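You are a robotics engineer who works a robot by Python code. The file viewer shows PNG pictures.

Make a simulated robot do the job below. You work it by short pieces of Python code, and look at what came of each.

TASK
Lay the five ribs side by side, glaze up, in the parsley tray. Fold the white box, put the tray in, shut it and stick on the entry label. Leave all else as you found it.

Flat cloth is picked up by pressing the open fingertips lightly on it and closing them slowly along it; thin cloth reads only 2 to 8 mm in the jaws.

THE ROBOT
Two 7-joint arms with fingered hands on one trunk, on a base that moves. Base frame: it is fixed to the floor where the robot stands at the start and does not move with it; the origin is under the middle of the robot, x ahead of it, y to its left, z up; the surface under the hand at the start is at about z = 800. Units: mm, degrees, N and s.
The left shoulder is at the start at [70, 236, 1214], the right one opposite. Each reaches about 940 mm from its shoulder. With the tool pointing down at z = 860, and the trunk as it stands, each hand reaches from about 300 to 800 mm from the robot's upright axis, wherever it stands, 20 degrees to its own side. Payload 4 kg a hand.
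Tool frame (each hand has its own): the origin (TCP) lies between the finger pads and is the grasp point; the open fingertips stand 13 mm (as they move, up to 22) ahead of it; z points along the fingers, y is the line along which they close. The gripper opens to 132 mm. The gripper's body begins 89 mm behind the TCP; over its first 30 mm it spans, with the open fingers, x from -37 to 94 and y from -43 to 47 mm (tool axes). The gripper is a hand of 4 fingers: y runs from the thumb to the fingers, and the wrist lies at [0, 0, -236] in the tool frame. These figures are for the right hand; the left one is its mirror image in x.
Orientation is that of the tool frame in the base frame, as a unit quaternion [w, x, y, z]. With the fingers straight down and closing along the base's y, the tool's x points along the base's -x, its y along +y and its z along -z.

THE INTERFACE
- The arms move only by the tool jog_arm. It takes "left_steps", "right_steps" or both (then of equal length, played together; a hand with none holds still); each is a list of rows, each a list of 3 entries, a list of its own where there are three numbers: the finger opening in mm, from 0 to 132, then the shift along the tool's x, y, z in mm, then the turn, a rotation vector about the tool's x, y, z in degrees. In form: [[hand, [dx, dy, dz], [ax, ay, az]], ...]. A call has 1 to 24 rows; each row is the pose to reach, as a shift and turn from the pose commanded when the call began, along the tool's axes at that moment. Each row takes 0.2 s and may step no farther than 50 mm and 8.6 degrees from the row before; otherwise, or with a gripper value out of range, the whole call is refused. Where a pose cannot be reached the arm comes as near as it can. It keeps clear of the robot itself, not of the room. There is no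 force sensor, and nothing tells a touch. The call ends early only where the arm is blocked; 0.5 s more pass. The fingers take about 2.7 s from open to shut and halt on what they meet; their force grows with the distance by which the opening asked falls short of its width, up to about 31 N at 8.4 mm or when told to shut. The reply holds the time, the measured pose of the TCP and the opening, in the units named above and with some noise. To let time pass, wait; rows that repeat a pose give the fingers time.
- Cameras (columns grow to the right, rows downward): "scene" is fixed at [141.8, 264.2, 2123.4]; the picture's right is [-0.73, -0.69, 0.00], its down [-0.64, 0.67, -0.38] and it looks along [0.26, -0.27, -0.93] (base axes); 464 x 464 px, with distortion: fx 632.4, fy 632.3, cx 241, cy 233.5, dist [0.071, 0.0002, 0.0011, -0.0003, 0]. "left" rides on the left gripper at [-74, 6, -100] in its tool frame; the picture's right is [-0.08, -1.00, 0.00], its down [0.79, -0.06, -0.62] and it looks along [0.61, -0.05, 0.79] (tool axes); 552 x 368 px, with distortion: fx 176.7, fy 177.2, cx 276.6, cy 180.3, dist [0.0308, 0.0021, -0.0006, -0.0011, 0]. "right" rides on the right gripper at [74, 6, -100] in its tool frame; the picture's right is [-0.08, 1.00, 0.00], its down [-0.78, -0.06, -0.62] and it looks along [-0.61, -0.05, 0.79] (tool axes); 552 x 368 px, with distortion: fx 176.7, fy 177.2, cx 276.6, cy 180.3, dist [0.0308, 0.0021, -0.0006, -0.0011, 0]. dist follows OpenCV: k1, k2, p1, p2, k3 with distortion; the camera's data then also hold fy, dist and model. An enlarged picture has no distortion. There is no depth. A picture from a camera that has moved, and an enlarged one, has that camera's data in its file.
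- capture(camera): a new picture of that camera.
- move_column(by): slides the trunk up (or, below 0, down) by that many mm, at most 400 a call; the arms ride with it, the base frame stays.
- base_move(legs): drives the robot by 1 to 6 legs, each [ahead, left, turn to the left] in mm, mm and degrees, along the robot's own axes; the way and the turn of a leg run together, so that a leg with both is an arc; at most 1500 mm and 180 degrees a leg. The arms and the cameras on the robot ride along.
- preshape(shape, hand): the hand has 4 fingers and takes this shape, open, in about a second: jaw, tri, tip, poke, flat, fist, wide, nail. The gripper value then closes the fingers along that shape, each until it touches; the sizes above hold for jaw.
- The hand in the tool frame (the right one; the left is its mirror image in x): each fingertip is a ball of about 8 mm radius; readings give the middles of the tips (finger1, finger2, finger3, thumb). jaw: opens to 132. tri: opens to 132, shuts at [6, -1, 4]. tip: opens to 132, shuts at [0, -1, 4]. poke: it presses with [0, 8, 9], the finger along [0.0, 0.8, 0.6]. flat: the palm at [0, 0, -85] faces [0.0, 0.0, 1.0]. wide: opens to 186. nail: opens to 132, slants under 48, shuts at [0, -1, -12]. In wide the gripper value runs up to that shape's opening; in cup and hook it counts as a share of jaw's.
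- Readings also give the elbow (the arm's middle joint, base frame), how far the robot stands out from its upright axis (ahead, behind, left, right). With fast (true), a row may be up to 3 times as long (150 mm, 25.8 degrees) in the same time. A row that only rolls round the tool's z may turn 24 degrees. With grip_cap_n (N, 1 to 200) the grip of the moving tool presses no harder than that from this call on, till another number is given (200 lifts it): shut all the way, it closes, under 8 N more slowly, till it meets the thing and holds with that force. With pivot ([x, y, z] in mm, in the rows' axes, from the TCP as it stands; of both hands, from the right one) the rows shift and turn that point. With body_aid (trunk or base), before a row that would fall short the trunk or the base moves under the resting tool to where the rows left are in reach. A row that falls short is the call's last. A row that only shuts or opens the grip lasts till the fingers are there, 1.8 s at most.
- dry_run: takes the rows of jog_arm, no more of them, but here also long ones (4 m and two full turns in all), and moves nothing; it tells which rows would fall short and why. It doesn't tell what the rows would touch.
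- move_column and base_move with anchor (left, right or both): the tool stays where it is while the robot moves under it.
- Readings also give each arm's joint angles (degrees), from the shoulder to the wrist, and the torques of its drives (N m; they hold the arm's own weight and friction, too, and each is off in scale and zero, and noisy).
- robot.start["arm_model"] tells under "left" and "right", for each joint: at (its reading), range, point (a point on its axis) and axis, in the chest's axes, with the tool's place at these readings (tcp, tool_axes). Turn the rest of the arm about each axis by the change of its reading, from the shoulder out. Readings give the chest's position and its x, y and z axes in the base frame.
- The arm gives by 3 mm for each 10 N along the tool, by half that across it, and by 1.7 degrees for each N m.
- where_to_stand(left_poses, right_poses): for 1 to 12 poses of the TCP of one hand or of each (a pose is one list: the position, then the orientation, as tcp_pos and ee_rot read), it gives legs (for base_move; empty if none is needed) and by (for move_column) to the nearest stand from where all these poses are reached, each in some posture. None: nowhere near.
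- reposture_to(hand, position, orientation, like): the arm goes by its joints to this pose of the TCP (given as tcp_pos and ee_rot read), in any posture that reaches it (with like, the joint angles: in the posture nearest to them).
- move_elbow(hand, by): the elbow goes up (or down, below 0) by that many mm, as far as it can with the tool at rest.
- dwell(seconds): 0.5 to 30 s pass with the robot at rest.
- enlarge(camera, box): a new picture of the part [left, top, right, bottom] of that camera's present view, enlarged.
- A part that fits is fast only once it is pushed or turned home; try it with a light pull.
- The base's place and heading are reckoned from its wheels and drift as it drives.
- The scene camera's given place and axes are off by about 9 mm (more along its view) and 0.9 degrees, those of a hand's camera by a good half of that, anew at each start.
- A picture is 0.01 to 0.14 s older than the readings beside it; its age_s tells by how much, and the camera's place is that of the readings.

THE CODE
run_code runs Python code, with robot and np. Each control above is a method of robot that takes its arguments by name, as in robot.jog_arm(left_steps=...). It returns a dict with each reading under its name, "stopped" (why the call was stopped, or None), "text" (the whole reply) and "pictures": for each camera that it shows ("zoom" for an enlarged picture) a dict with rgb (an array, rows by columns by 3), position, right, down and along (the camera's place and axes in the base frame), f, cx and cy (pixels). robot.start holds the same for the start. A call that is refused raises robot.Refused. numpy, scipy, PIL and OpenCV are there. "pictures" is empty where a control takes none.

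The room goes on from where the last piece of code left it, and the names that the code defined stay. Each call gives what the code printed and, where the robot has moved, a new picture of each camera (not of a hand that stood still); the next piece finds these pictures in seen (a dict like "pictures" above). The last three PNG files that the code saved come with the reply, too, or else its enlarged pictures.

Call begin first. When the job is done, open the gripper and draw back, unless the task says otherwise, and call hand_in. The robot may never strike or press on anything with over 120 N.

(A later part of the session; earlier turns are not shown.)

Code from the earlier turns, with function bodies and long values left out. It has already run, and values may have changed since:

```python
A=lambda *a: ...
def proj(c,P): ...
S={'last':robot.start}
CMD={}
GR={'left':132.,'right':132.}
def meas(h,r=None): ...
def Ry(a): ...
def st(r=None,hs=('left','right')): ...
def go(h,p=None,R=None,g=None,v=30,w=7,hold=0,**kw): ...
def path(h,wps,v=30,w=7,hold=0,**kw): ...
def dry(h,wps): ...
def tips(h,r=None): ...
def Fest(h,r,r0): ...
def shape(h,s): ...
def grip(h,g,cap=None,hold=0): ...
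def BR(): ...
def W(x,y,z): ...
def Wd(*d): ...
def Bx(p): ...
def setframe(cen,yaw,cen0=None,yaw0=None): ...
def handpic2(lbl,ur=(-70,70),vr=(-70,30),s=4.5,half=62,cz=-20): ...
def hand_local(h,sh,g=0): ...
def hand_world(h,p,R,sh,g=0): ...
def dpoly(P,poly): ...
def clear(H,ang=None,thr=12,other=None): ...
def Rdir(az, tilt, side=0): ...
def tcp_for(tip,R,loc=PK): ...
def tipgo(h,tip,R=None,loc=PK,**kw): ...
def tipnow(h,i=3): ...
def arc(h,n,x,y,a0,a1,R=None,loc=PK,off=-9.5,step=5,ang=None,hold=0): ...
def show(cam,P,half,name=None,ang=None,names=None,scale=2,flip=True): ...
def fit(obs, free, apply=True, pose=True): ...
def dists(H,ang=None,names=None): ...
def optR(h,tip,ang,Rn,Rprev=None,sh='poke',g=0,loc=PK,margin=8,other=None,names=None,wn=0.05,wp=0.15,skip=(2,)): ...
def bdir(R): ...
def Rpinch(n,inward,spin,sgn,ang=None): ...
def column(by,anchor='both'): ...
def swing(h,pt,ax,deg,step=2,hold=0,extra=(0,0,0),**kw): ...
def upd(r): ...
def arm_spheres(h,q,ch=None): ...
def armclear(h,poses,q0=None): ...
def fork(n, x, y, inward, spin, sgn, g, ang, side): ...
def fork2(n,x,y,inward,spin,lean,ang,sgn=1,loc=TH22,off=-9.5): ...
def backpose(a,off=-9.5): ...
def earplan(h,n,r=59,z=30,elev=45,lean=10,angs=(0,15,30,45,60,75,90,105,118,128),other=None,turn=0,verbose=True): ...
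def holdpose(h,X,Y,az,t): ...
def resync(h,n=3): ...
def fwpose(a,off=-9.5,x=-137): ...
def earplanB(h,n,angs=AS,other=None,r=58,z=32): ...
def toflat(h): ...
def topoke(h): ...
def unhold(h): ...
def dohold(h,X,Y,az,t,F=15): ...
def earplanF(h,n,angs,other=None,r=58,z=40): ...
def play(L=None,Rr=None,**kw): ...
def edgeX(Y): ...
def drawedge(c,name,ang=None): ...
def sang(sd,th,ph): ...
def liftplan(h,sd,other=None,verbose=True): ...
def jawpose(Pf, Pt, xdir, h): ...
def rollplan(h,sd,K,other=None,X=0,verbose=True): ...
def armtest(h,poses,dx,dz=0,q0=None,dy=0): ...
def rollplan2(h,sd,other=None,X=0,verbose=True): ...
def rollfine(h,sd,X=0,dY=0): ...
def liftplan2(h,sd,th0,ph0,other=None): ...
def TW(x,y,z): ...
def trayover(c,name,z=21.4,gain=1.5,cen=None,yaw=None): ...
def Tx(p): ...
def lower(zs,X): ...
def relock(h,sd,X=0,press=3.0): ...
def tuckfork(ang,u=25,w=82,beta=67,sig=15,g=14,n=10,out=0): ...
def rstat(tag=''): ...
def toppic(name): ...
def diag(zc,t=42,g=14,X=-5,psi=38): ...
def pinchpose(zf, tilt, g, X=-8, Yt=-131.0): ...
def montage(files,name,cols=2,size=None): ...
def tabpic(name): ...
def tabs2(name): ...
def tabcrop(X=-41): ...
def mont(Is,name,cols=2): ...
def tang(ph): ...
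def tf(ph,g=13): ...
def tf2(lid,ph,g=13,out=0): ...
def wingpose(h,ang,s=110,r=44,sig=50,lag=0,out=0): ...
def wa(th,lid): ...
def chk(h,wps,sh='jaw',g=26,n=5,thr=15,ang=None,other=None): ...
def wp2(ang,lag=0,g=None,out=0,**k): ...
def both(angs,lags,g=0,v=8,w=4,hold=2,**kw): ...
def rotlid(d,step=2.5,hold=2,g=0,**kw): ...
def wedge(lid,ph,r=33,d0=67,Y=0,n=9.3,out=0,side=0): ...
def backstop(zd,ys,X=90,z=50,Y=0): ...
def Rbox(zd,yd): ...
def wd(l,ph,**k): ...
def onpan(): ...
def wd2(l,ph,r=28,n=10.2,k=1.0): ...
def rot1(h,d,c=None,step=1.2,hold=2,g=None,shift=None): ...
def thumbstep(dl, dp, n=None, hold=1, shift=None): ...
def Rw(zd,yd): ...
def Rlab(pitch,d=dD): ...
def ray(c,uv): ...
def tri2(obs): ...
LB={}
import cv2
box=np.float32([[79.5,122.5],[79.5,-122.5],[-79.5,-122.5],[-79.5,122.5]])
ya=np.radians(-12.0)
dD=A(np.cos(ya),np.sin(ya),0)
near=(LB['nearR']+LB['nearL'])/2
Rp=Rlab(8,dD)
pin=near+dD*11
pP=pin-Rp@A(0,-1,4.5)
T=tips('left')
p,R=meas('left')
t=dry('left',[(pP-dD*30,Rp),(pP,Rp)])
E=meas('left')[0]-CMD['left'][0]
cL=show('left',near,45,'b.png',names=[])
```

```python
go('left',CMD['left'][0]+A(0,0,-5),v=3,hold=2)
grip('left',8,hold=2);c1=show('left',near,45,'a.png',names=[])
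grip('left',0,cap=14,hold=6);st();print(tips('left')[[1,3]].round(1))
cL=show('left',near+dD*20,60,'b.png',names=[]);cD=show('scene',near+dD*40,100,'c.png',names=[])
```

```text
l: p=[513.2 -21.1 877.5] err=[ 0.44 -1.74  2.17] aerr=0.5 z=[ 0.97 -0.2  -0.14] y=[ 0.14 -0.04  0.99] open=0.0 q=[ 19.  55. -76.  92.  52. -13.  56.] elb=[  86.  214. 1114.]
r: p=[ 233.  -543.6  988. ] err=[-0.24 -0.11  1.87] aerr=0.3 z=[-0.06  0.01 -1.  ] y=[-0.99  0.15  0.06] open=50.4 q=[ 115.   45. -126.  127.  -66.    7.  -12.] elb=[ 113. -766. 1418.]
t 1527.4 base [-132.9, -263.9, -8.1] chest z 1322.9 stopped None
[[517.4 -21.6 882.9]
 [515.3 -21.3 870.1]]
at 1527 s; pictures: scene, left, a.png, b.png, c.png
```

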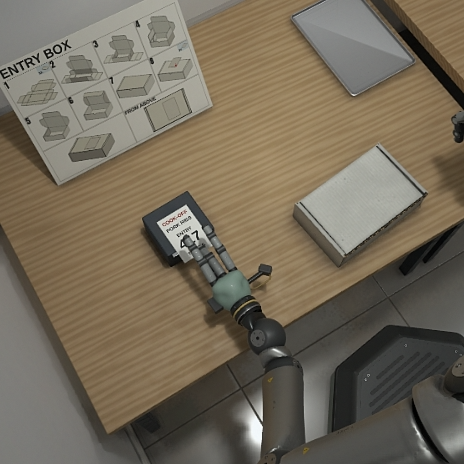

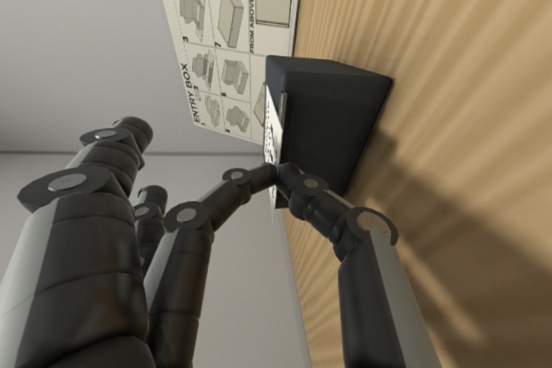

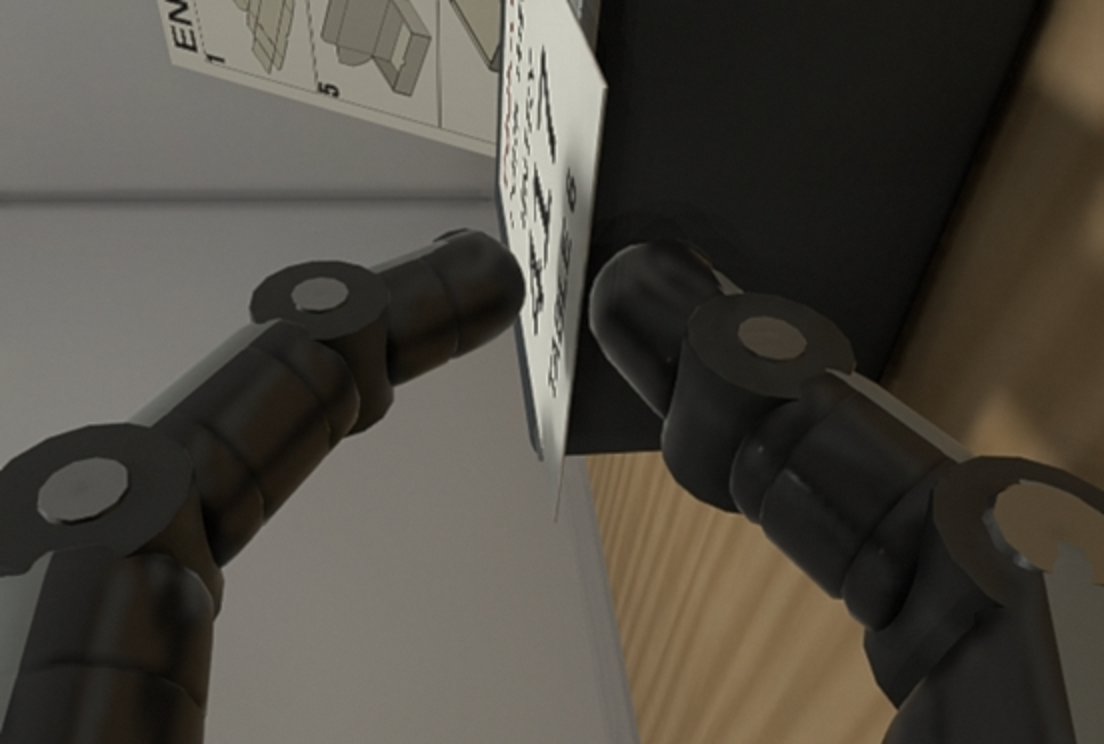

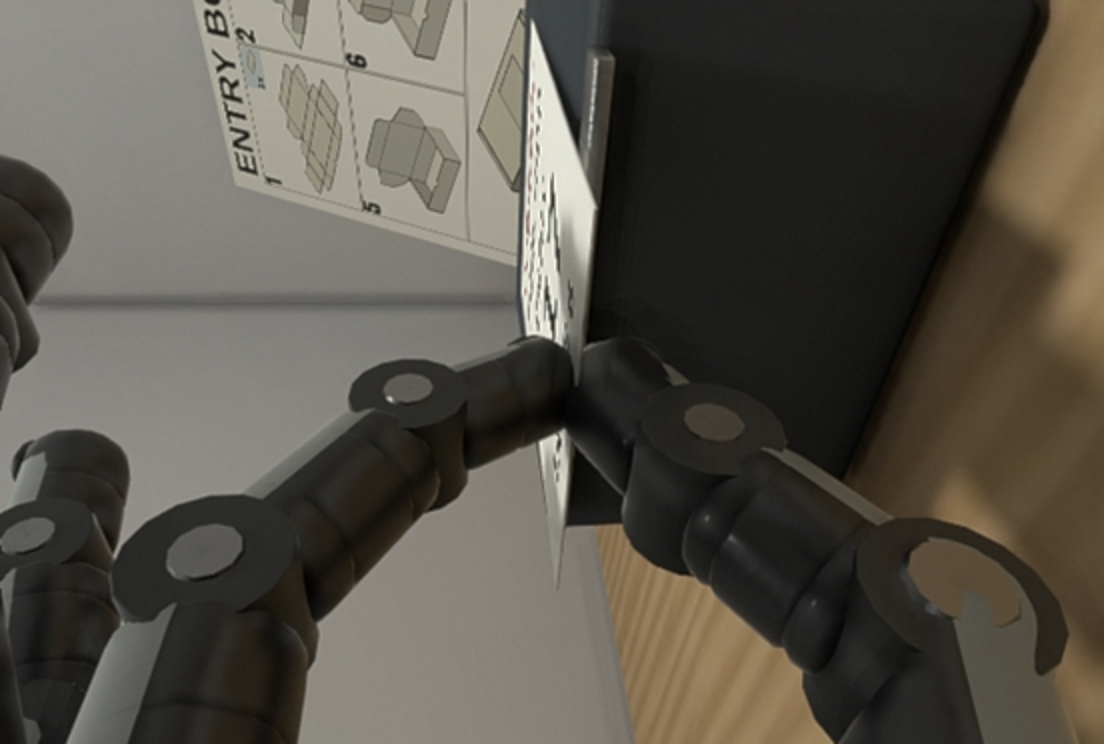

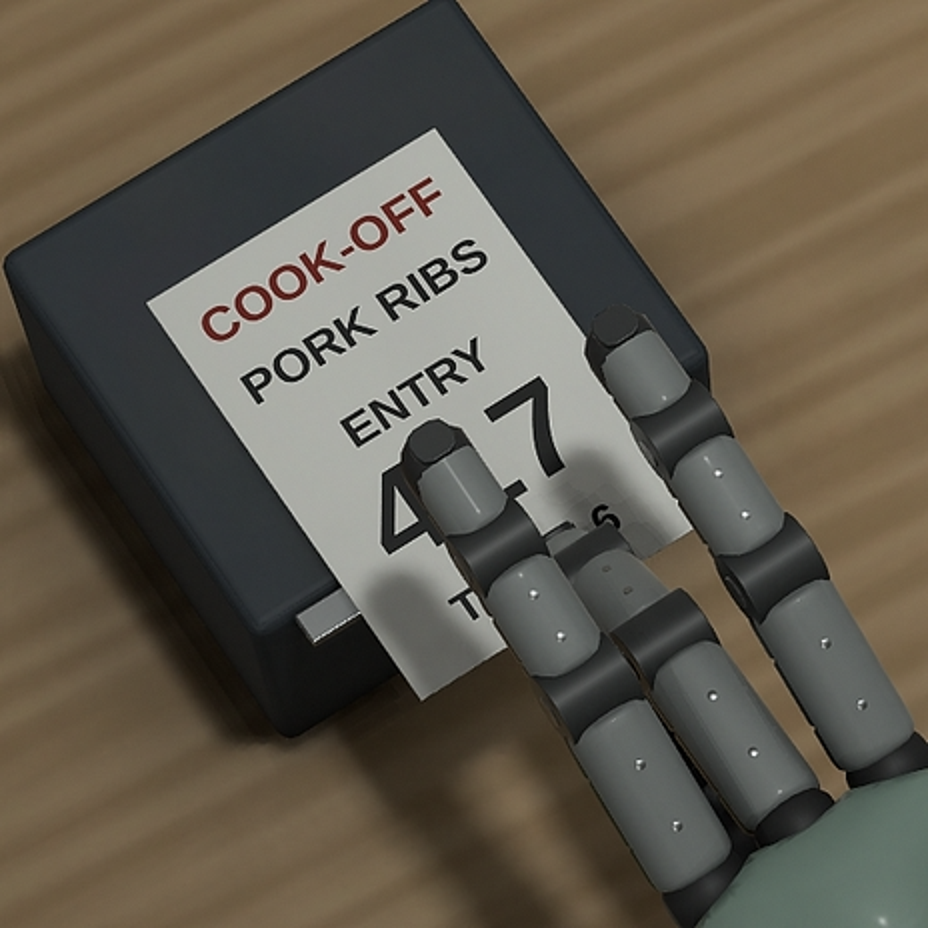

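```python
r0=S['last']
go('left',CMD['left'][0]+A(0,0,10)-dD*1.5,v=2,hold=2);print(Fest('left',S['last'],r0).round(1),meas('left')[0]-CMD['left'][0])
cL=show('left',near+dD*30,70,'b.png',names=[]);cD=show('scene',near+dD*40,100,'c.png',names=[])
```

```text
[-0.3 -0.5  0.4] [-0.7  -0.56  2.77]
at 1529 s; pictures: scene, left, b.png, c.png
```

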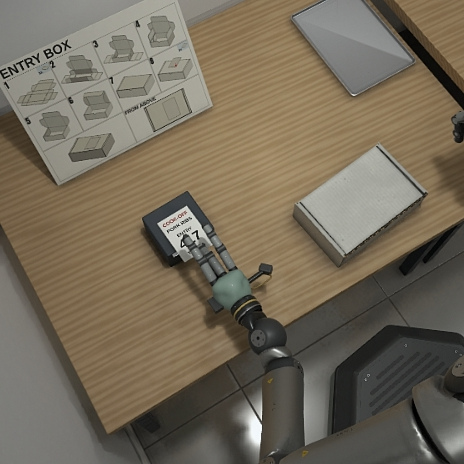

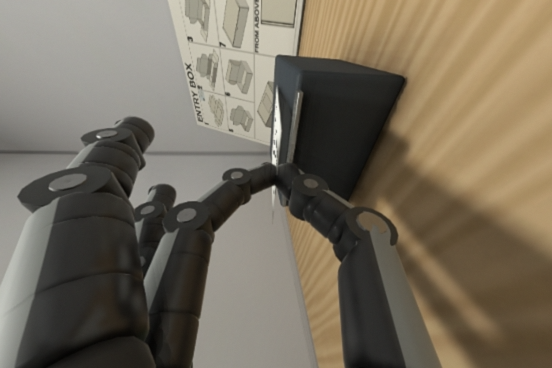

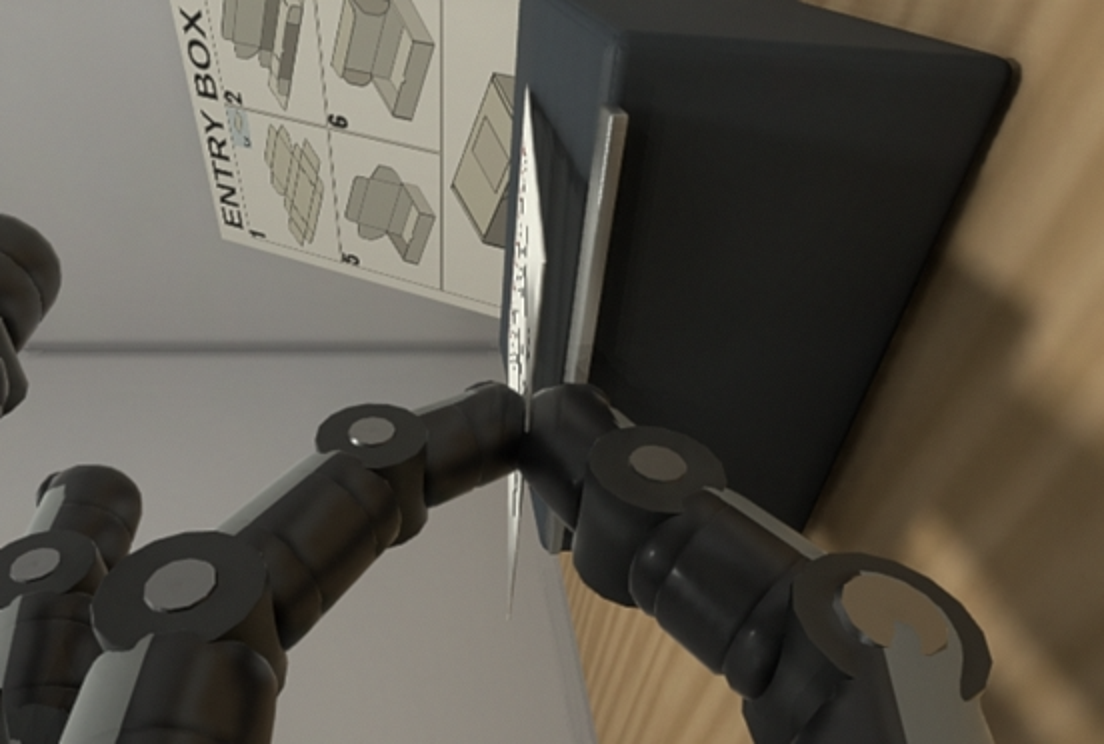

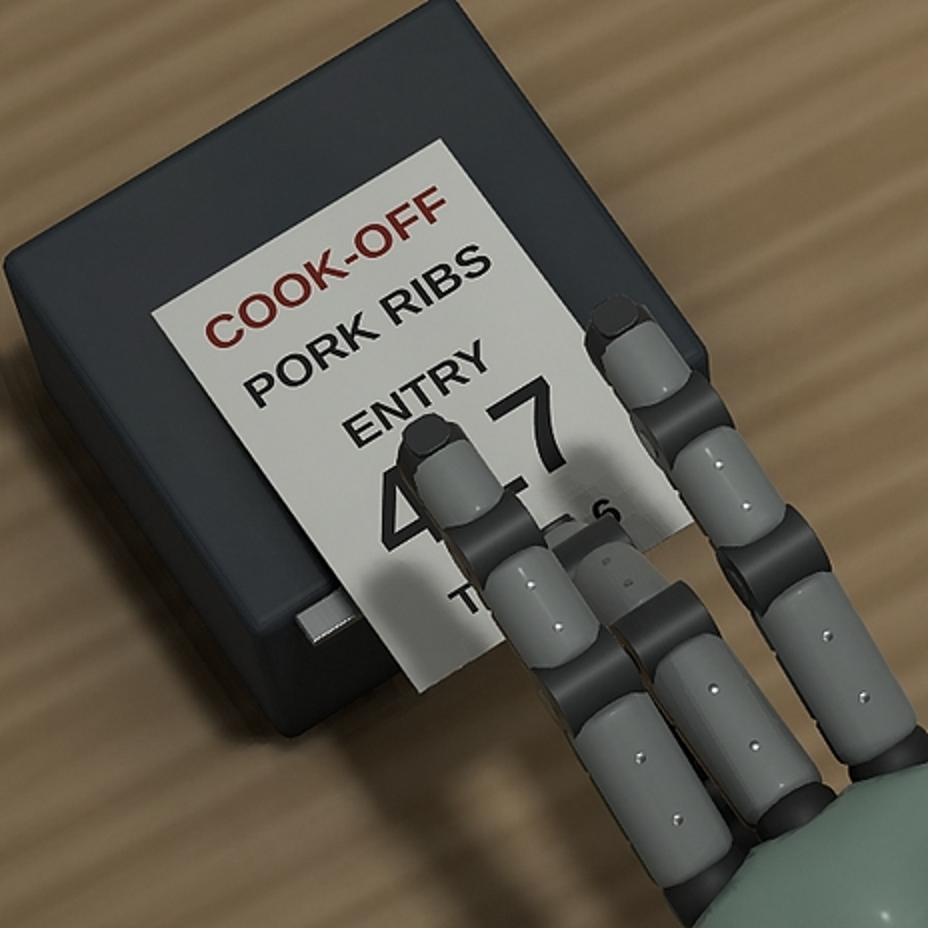

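```python
go('left',CMD['left'][0]+A(0,0,50)-dD*8,v=6,hold=3);st()
Pc=meas('left')[0]+dD*50
cL=show('left',Pc,75,'b.png',names=[]);cD=show('scene',Pc,100,'c.png',names=[])
```

```text
l: p=[503.5 -19.1 937.5] err=[ 0.03 -1.72  2.17] aerr=0.4 z=[ 0.97 -0.2  -0.14] y=[ 0.14 -0.04  0.99] open=0.0 q=[ 21.  63. -76. 105.  52. -19.  54.] elb=[  87.  241. 1152.]
r: p=[ 233.  -543.5  988.1] err=[-0.24 -0.01  1.97] aerr=0.3 z=[-0.06  0.01 -1.  ] y=[-0.99  0.15  0.06] open=50.4 q=[ 115.   45. -126.  127.  -66.    7.  -12.] elb=[ 110. -767. 1419.]
t 1531.7 base [-132.9, -263.9, -8.1] chest z 1321.7 stopped None
at 1532 s; pictures: scene, left, b.png, c.png
```

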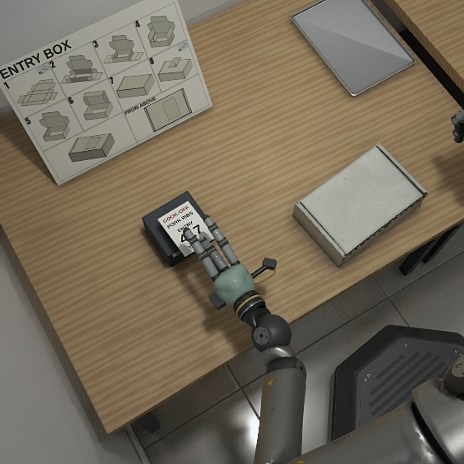

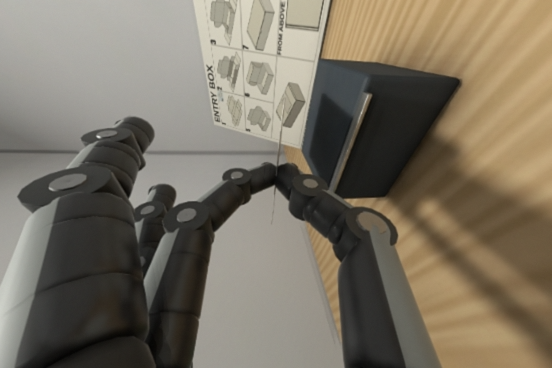

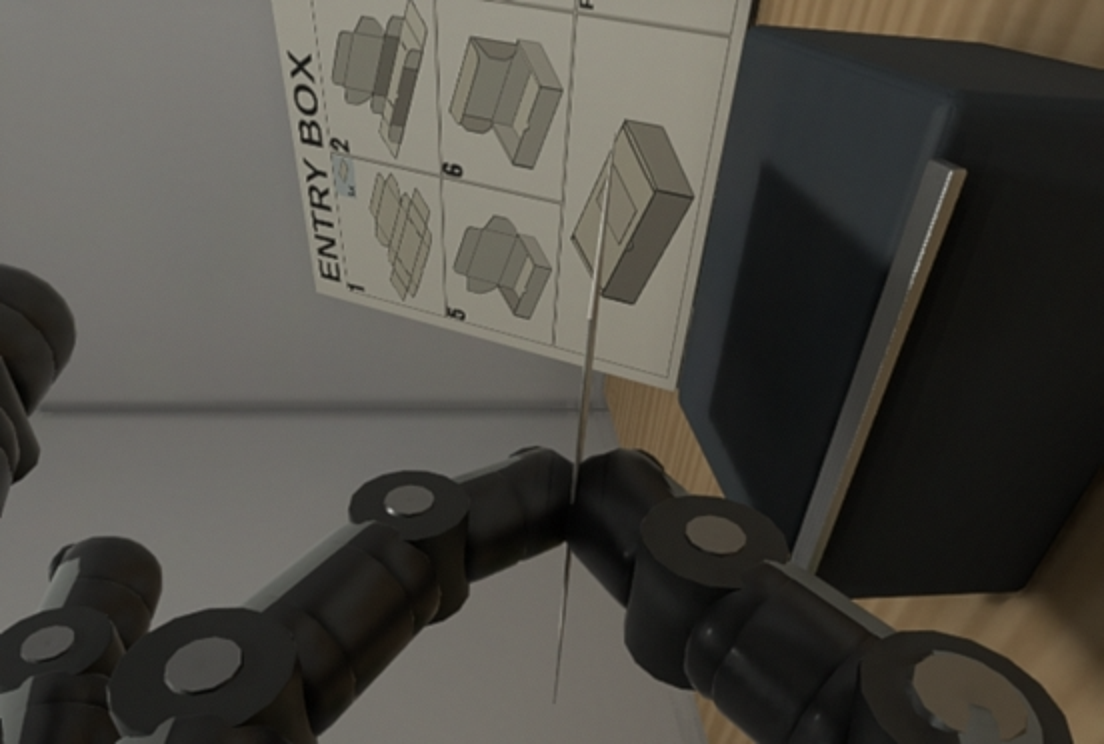

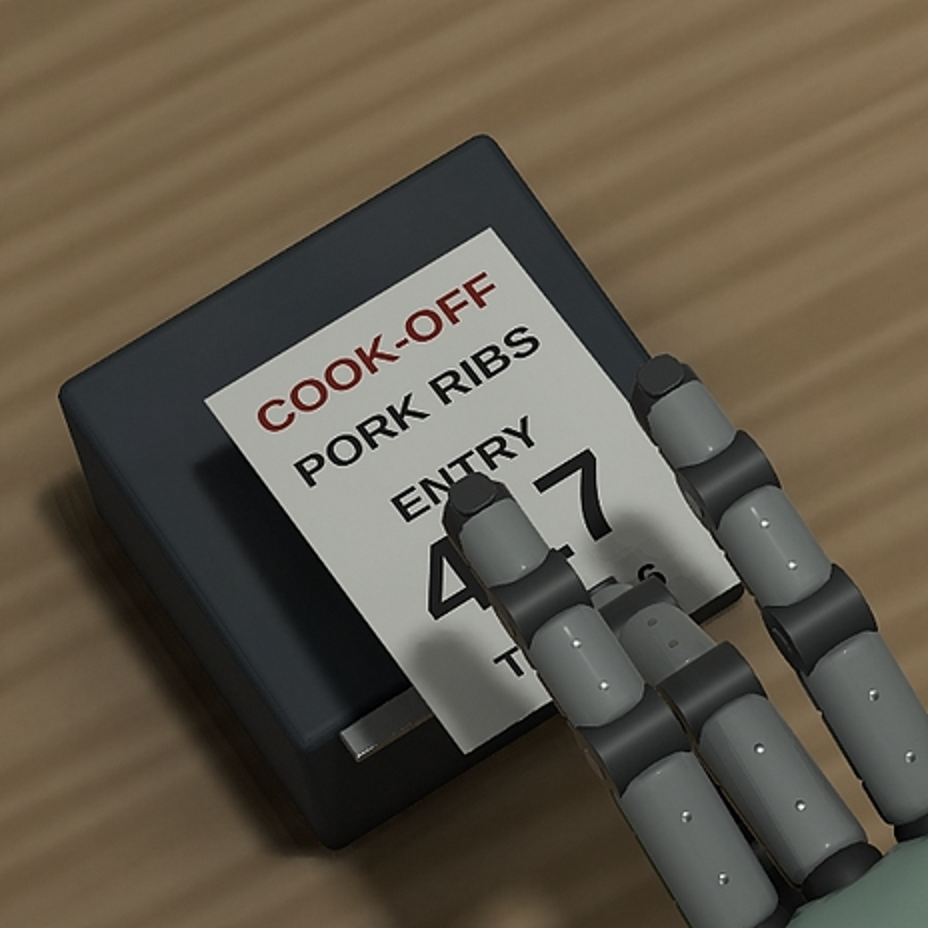

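```python
p,R=meas('left');tl=np.radians(3.8);nL=R@A(0,np.cos(tl),np.sin(tl));P0=p+R@A(0,-1,4.5)
def onplane(c,uv,P0,n):
    o,d=ray(c,uv);return o+d*((P0-o)@n)/(d@n)
CL=np.array([onplane(cD,uv,P0+A(0,0,3),nL)-A(0,0,3) for uv in [(491,228),(204,400),(466,754)]]);LL=(CL-p)@R;print(LL.round(1),np.linalg.norm(LL[0]-LL[1]),np.linalg.norm(LL[1]-LL[2]))
farL=(LL[0]+LL[1])/2;yawL=np.degrees(np.arctan2(LL[1][0]-LL[2][0],LL[1][2]-LL[2][2]));print(farL,yawL)
def labpose(X,Y,z,pitch=18,yaw=0):
    a=np.radians(yaw);R=Rlab(pitch,Wd(np.cos(a),np.sin(a),0))@Ry(-yawL);return W(X,Y,z)-R@farL,R
ph,Rh=labpose(56,-19.5,72.5+22)
mid=(A(400,-200,950),Rlab(12,dD))
chk('left',[mid,(ph,Rh),labpose(56,-19.5,72.5)],sh='tip',g=0,n=3,thr=20,other=hand_world('right',*meas('right'),'jaw',50));t=dry('left',[mid,(ph,Rh),labpose(56,-19.5,70)]);print(t[:200])
```

```text
[[-38.9  -7.6 104.5]
 [ 35.7  -7.6 104.5]
 [ 35.7  -0.2  -7.6]] 74.63375479049525 112.32799583731982
[ -1.63  -7.64 104.51] 0.014737037404346733
l [ 83. 295. 140.] q=[ 19.  58. -78. 111.  57. -24.  43.] e=0 m=27 skewer=753 table2=650 box/table=130 | hands cam-ftip:386
l [ 57. 230. 145.] q=[ 17.  50. -79. 116.  63. -28.  30.] e=0 m=21 skewer=694 table2=586 box/table=138 | hands cam-ftip:317
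l [ 32. 165. 149.] q=[ 15.  40. -80. 118.  71. -30.  15.] e=0 m=13 skewer=636 table2=525 box/table=127 | hands cam-ftip:249
l [  8. 104. 144.] q=[ 12.  28. -81. 116.  78. -30.   3.] e=0 m=6 skewer=580 table2=462 box/table=135 | hands cam-ftip:184
l [-17.  43. 139.] q=[  9.  16. -82. 112.  84. -28.  -6.] e=0 m=0 skewer=526 table2=402 box/table=154 | hands cam-ftip:120
l [-41. -18. 134.] q=[  3.   3. -79. 105.  84. -23. -12.] e=0 m=0 skewer=476 table2=345 box/table=173 | hands cam-ftip:60
l [-41. -18. 127.] q=[  3.   4. -79. 104.  83. -23. -11.] e=0 m=1 skewer=476 table2=342 box/table=169 | hands cam-ftip:62
l [-41. -18. 119.] q=[  2.   4. -79. 102.  83. -23.  -9.] e=0 m=1 skewer=476 table2=340 box/table=165 | fw/thumb:14 lid/thumb:20 tuck/thumb:20 hands cam-ftip:64
l [-41. -18. 112.] q=[  2.   4. -79. 101.  82. -22.  -7.] e=0 m=2 skewer=476 table2=337 box/table=161 | fw/thumb:8 lid/thumb:13 tuck/thumb:13 hands cam-ftip:66
every row is in reach
left fingertips at the last pose, as now bent (base frame): [[326.0, -399.0, 985.0], [307.0, -372.0, 916.0], [331.0, -353.0, 985.0], [302.0, -372.0, 904.0]]
at 1532 s; pictures: scene
```

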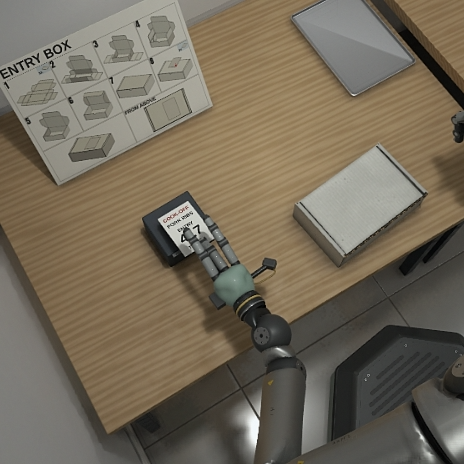

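```python
RP=Rdir(90,22);wr=[(W(20,-190,200),RP)]
chk('right',wr,g=50,n=4,thr=25);t=dry('right',wr);print(t[:80])
if t.startswith('every'):
    path('right',wr,v=20,w=7,hold=1)
    shape('right','jaw');shape('right','poke');GR['right']=0.;r=go('right',g=0,hold=2);print(((tips('right')-meas('right')[0])@meas('right')[1]).round(1),r['left_opening'])
    path('left',[mid,(ph,Rh)],v=15,w=4,hold=3);st()
    cD=show('scene',W(0,0,75),170,'c.png',names=['lid']);cR=show('right',W(20,-20,80),90,'b.png',names=['lid'])
```

```text
r [ -58. -196.  189.] q=[ 113.   47. -124.  119.  -65.   13.    1.] e=0 m=19 skewer=232 table2=352 box/table=307 | 
r [ -32. -194.  193.] q=[ 110.   50. -122.  113.  -63.   17.   17.] e=0 m=21 skewer=210 table2=344 box/table=314 | 
r [  -6. -192.  196.] q=[ 108.   52. -119.  109.  -60.   19.   35.] e=0 m=24 skewer=190 table2=335 box/table=319 | 
r [  20. -190.  200.] q=[ 105.   55. -116.  107.  -57.   18.   54.] e=0 m=27 skewer=176 table2=328 box/table=324 | 
every row is in reach
right fingertips at the last pose, as now bent (base frame
[[ 22.5  10.4 -33. ]
 [ -0.8  10.6 -33.3]
 [-23.4  12.  -32.5]
 [  0.1  -0.4   4.4]] 0.0
l: p=[ 301.3 -371.7  935.2] err=[-0.64 -0.9   0.54] aerr=0.2 z=[ 0.94 -0.13 -0.31] y=[ 0.3  -0.05  0.95] open=0.0 q=[-11.  -1. -66. 108.  69. -14. -18.] elb=[-84. -68. 978.]
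r: p=[ 338.2 -550.3 1002.5] err=[ 0.31 -0.42  1.9 ] aerr=0.4 z=[ 0.05  0.37 -0.93] y=[0.13 0.92 0.37] open=0.0 q=[ 105.   55. -115.  108.  -58.   17.   54.] elb=[  81. -806. 1363.]
t 1546.2 base [-132.9, -263.9, -8.1] chest z 1321.7 stopped None
at 1546 s; pictures: scene, right, left, c.png, b.png
```

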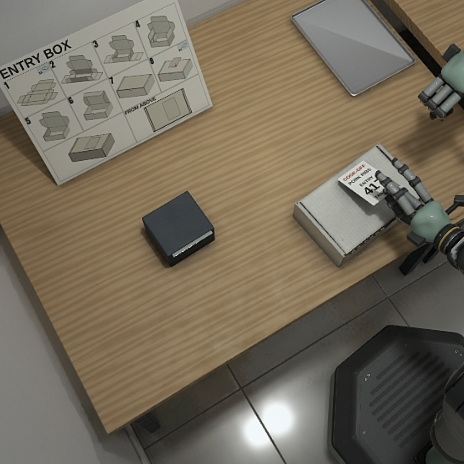

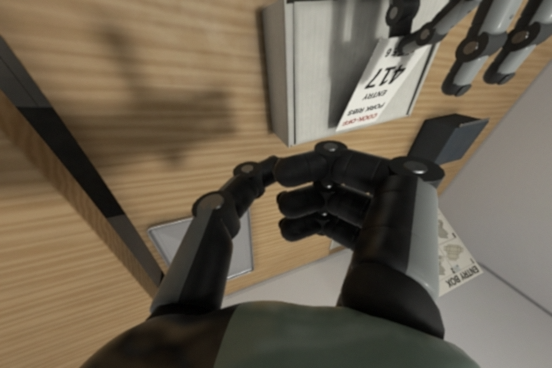

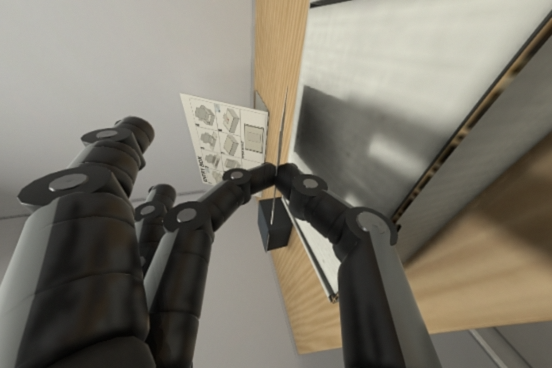

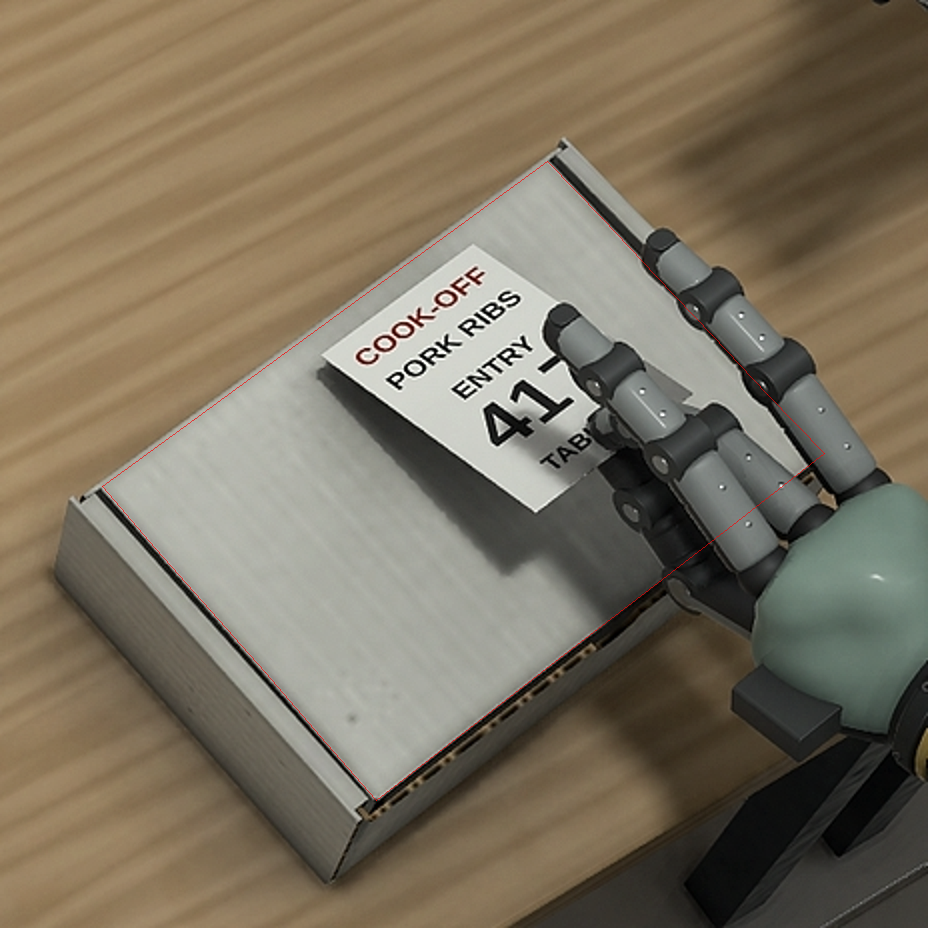

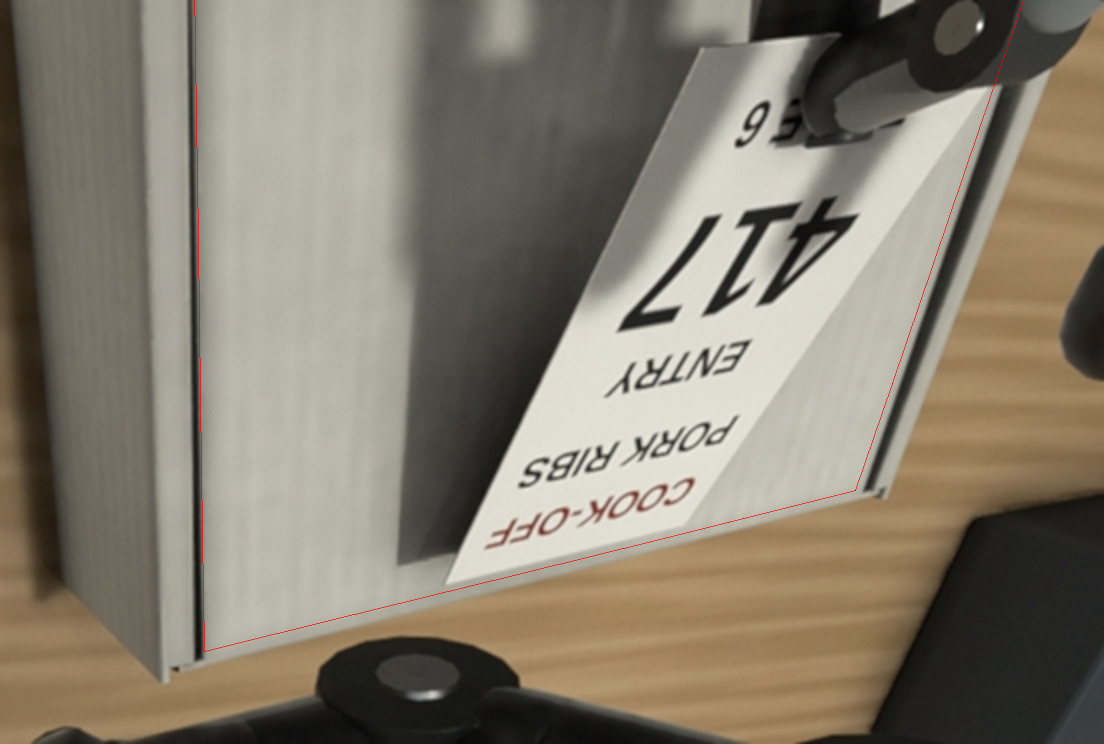

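```python
for k,(a,b) in {'farR':((473,245),(446,583)),'farL':((321,353),(685,526)),'nearR':((692,398),(700,47)),'lidBR':((548,161),(204,659)),'lidBL':((103,486),(862,491)),'wallBR':((564,138),(165,682)),'wallBL':((70,497),(886,497))}.items():
    X,e=tri2([(cD,a),(cR,b)]);print(k,Bx(X).round(1),e)
p,R=meas('left');print('pred',Bx(LL@R.T+p).round(1))
```

```text
farR [ 61.6 -54.1  92.1] [0.6, 0.6]
farL [62.2 20.1 92.5] [0.3, 0.3]
nearR [-42.6 -53.1 132.9] [0.4, 0.4]
lidBR [  76.5 -110.8   73. ] [0.8, 0.8]
lidBL [ 75.3 110.7  74.3] [0.0, 0.0]
wallBR [  79.9 -122.1   73.6] [0.7, 0.7]
wallBL [ 79.4 122.9  74.1] [0.1, 0.1]
pred [[ 55.5 -57.7  95. ]
 [ 55.6  16.9  95.2]
 [-48.8  16.8 136.8]]
at 1546 s; pictures: none, as the robot has not moved
```

```python
p2,R2=labpose(56-6,-19.5-2.5,72.5+22,yaw=0.5);go('left',p2,R2,v=4,hold=1)
p2,R2=labpose(56-6,-19.5-2.5,72.5+6,yaw=0.5);go('left',p2,R2,v=4,hold=3);st()
cD=show('scene',W(10,-20,75),90,'c.png',names=[]);cR=show('right',W(20,-20,80),90,'b.png',names=[]);cL=show('left',W(0,-20,85),70,'a.png',names=[])
```

```text
l: p=[ 294.  -374.5  920.1] err=[-1.51 -1.24  1.44] aerr=0.4 z=[ 0.94 -0.13 -0.31] y=[ 0.31 -0.05  0.95] open=0.0 q=[-11.  -1. -66. 105.  69. -12. -15.] elb=[-87. -66. 978.]
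r: p=[ 337.8 -550.7 1002.5] err=[-0.09 -0.82  1.9 ] aerr=0.4 z=[ 0.05  0.37 -0.93] y=[0.13 0.92 0.37] open=0.0 q=[ 105.   55. -115.  108.  -58.   17.   54.] elb=[  81. -806. 1363.]
t 1548.6 base [-132.9, -263.9, -8.1] chest z 1321.7 stopped None
at 1549 s; pictures: scene, left, c.png, b.png, a.png
```

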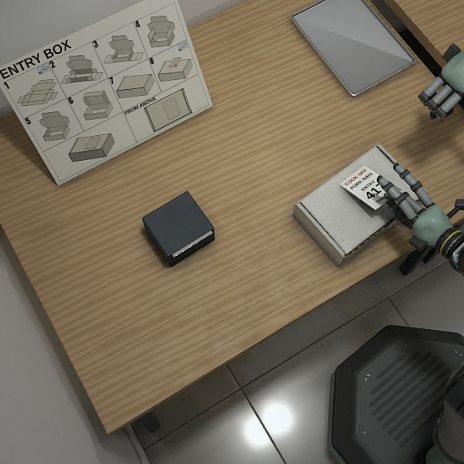

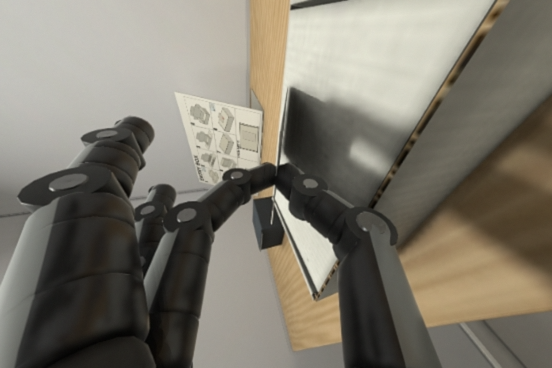

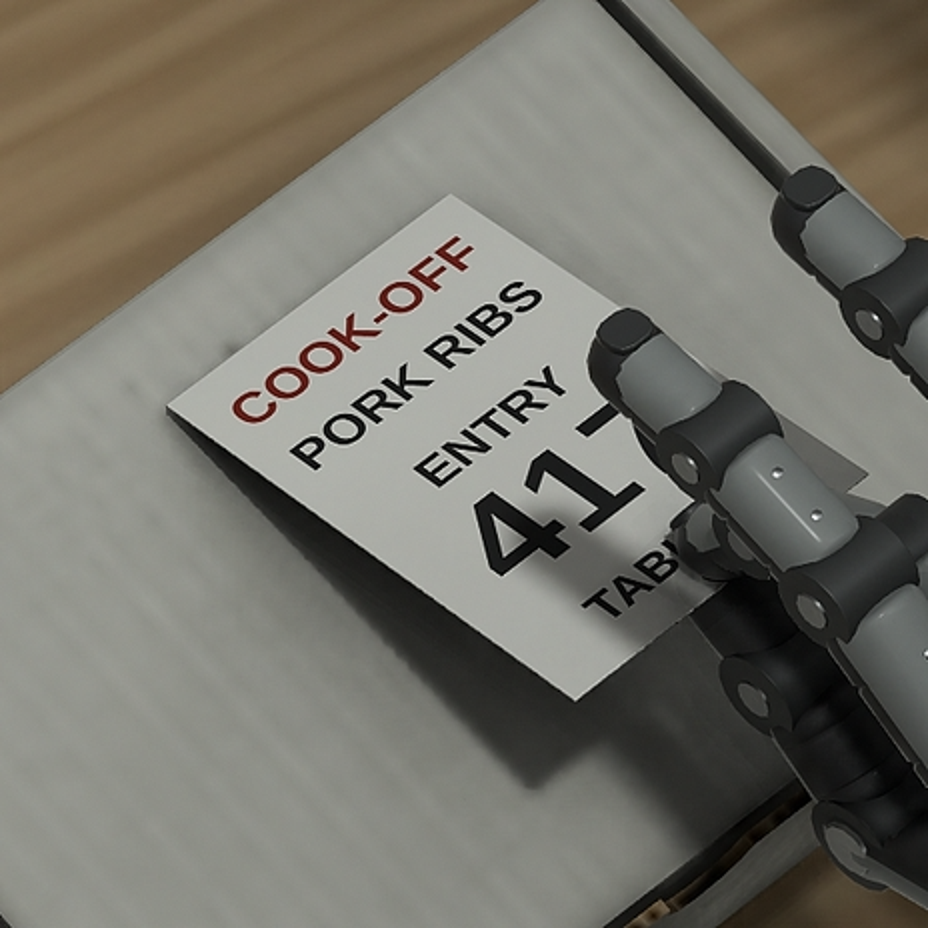

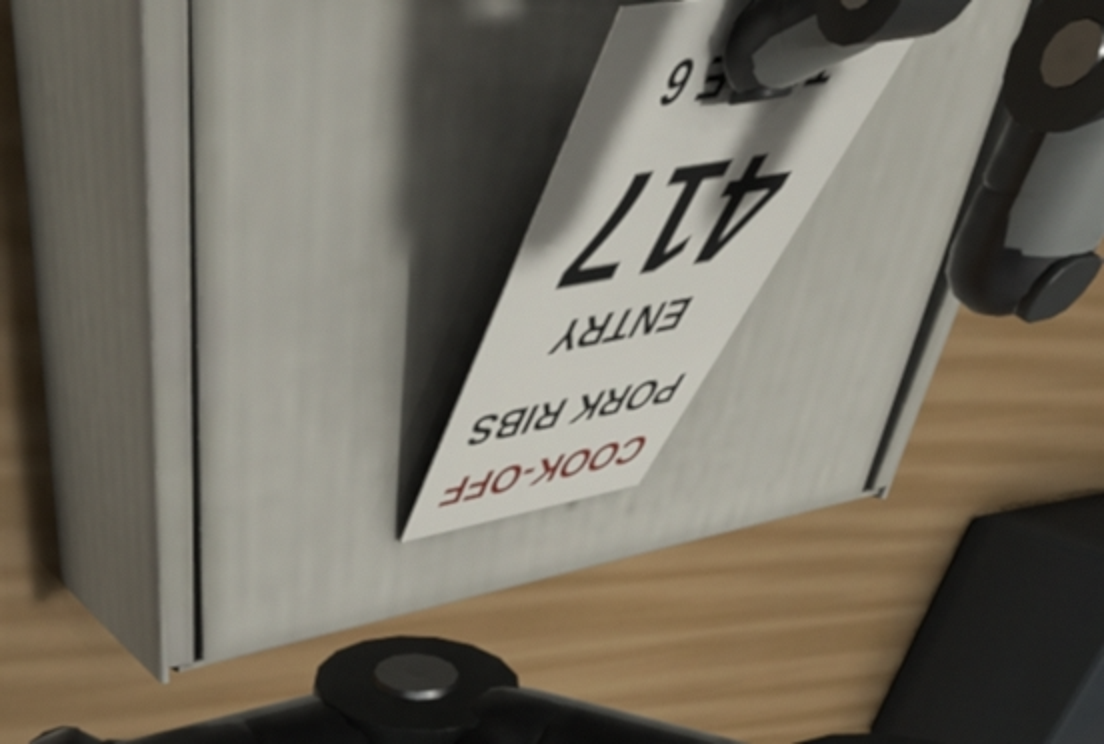

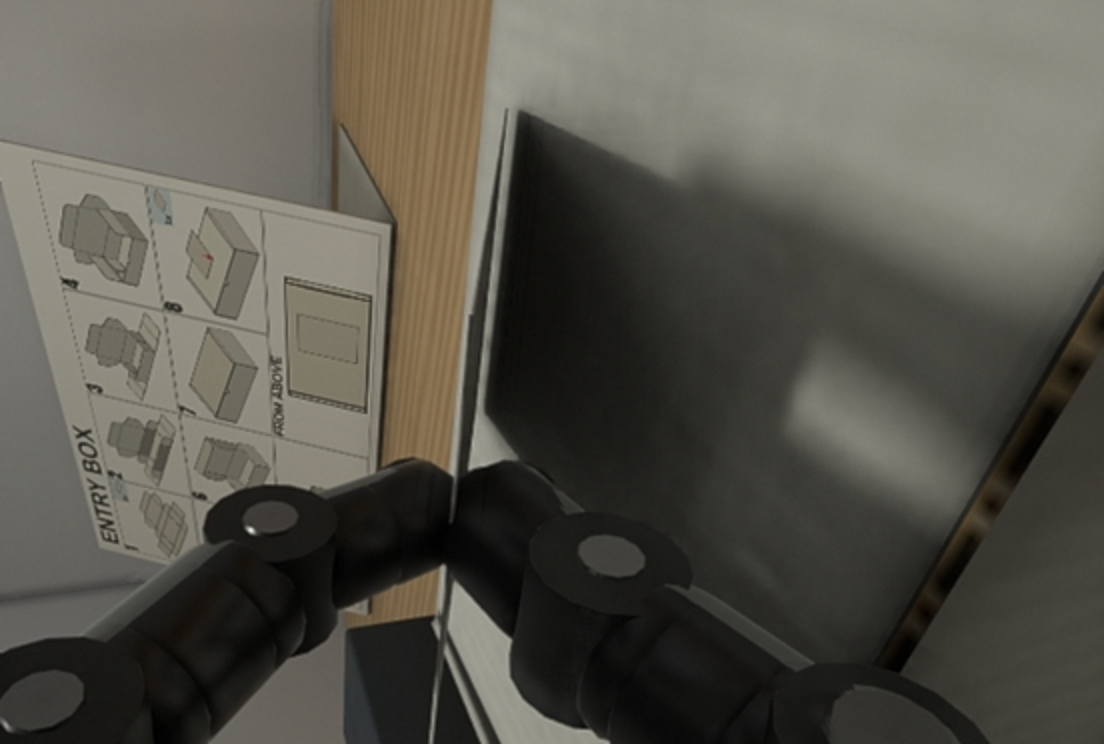

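```python
Q={}
for k,(a,b) in {'farR':((450,195),(402,541)),'farL':((166,405),(637,485)),'nearR':((867,471),(621,6))}.items():
    X,e=tri2([(cD,a),(cR,b)]);Q[k]=Bx(X);print(k,Bx(X).round(1),e)
PKr=A(0,-0.4,4.4)
def pk(X,Y,z,R=None):
    R=RP if R is None else R;return W(X,Y,z)-R@PKr,R
oth=hand_world('left',*meas('left'),'tip',0)
wr=[pk(48,-60,150),pk(48,-19.5,105)]
chk('right',wr+[pk(48,-19.5,84)],sh='poke',g=0,n=2,thr=15,other=oth);print(dry('right',wr+[pk(48,-19.5,80)])[:60])
```

```text
farR [ 55.7 -56.8  76.2] [0.5, 0.5]
farL [55.5 17.7 75.9] [0.5, 0.5]
nearR [-47.9 -57.5 118.8] [0.3, 0.3]
r [  34. -126.  177.] q=[ 100.   45. -113.  104.  -54.   14.   60.] e=0 m=30 skewer=195 table2=335 box/table=280 | hands finger-ftip:46
r [ 48. -61. 154.] q=[  95.   36. -112.   98.  -51.   12.   65.] e=0 m=33 skewer=199 table2=353 box/table=246 | hands finger-ftip:37
r [ 48. -41. 132.] q=[  93.   32. -112.   96.  -49.   10.   65.] e=0 m=35 skewer=191 table2=350 box/table=222 | hands cam-ftip:9
r [ 48. -21. 109.] q=[  90.   29. -113.   94.  -48.    8.   65.] e=0 m=34 skewer=187 table2=348 box/table=199 | hands cam-ftip:-11
r [ 48. -21.  99.] q=[  89.   28. -113.   93.  -47.    8.   65.] e=0 m=34 skewer=184 table2=341 box/table=189 | hands cam-ftip:-8
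r [ 48. -21.  88.] q=[  88.   28. -113.   92.  -46.    7.   64.] e=0 m=34 skewer=180 table2=334 box/table=178 | lid/ttip:5 lid/thumb:9 hands cam-ftip:-2
every row is in reach
right fingertips at the last pose, as
at 1549 s; pictures: scene
```

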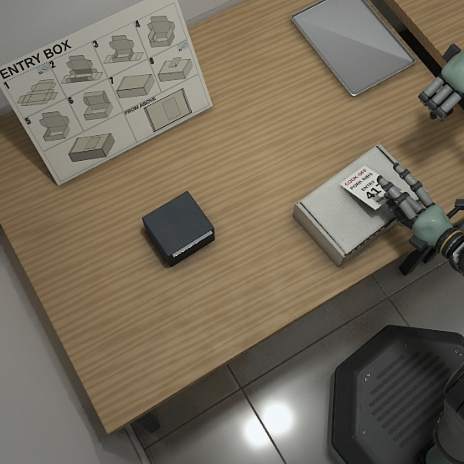

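```python
p,R=meas('left');labpts=np.array([p+R@A(x,-1-0.067*(z-4.5),z) for x in np.linspace(-38,36,6) for z in np.linspace(-7,70,8)])
oth2=np.r_[oth,np.c_[labpts,np.ones(len(labpts)),np.full(len(labpts),6)]]
for az in (120,140,160):
    for zd in [(-0.15,0.35,-0.92),(-0.25,0.45,-0.85),(0,0.45,-0.9)]:
        a=np.radians(az);R=Rbox(zd,(np.cos(a),np.sin(a),0));P=pk(48,-19.5,84,R)
        print(az,zd,armclear('right',[P]),clear(hand_world('right',*P,'poke',0),thr=5,other=oth2))
```

```text
120 (-0.15, 0.35, -0.92) ['q=[  91.   22. -119.   82.  -47.   22.   34.] e=0 m=28 skewer=208 table2=341 box/table=178'] hands finger-cam:18
120 (-0.25, 0.45, -0.85) ['q=[  89.   22. -120.   76.  -44.   34.   31.] e=0 m=27 skewer=199 table2=314 box/table=163'] hands ttip-cam:21
120 (0, 0.45, -0.9) ['q=[  89.   30. -117.   93.  -39.   10.   31.] e=0 m=30 skewer=179 table2=316 box/table=170'] hands finger-cam:11
140 (-0.15, 0.35, -0.92) ['q=[  93.   21. -123.   83.  -43.   23.   15.] e=0 m=24 skewer=219 table2=341 box/table=178'] lid/ttip:5 hands finger-cam:13
140 (-0.25, 0.45, -0.85) ['q=[  91.   21. -125.   77.  -39.   35.   11.] e=0 m=22 skewer=209 table2=314 box/table=163'] hands finger-cam:16
140 (0, 0.45, -0.9) ['q=[  91.   29. -121.   93.  -36.   11.   12.] e=0 m=26 skewer=188 table2=316 box/table=170'] lid/ttip:5 hands finger-cam:5
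160 (-0.15, 0.35, -0.92) ['q=[  95.   20. -127.   84.  -39.   25.   -2.] e=0 m=20 skewer=230 table2=341 box/table=178'] lid/ttip:5 hands finger-cam:9
160 (-0.25, 0.45, -0.85) ['q=[  93.   20. -129.   77.  -34.   37.   -6.] e=0 m=18 skewer=220 table2=314 box/table=163'] hands finger-cam:10
160 (0, 0.45, -0.9) ['q=[  93.   28. -123.   93.  -34.   12.   -5.] e=0 m=24 skewer=194 table2=316 box/table=170'] lid/ttip:4 hands finger-cam:-0
at 1549 s; pictures: none, as the robot has not moved
```

```python
a=np.radians(122);RP=Rbox((-0.22,0.42,-0.87),(np.cos(a),np.sin(a),0))
wr=[pk(62,-110,160),pk(58,-35,120),pk(51,-19.5,97)]
chk('right',wr,sh='poke',g=0,n=2,thr=5,other=oth2);t=dry('right',wr+[pk(50,-19.5,80)]);print(t[:60])
go('left',CMD['left'][0]+A(0,0,-4),v=2,hold=2)
cR=show('right',W(20,-20,80),90,'a.png',names=[])
```

```text
r [  41. -151.  182.] q=[ 101.   45. -117.   96.  -54.   26.   38.] e=0 m=30 skewer=188 table2=320 box/table=290 | hands finger-ftip:77
r [  63. -112.  164.] q=[  99.   32. -121.   82.  -52.   37.   23.] e=0 m=26 skewer=206 table2=320 box/table=258 | hands finger-ftip:61
r [ 61. -74. 144.] q=[  96.   28. -119.   81.  -50.   35.   26.] e=0 m=28 skewer=209 table2=326 box/table=229 | hands finger-ftip:37
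r [ 59. -37. 124.] q=[  93.   24. -118.   79.  -49.   32.   29.] e=0 m=29 skewer=209 table2=336 box/table=205 | hands ttip-cam:40
r [ 55. -29. 113.] q=[  92.   23. -118.   79.  -48.   31.   29.] e=0 m=29 skewer=206 table2=333 box/table=193 | hands ttip-cam:31
r [ 52. -21. 101.] q=[  90.   22. -118.   78.  -47.   30.   29.] e=0 m=29 skewer=204 table2=331 box/table=181 | hands ttip-cam:24
every row is in reach
right fingertips at the last pose, as
at 1550 s; pictures: scene, left, a.png
```

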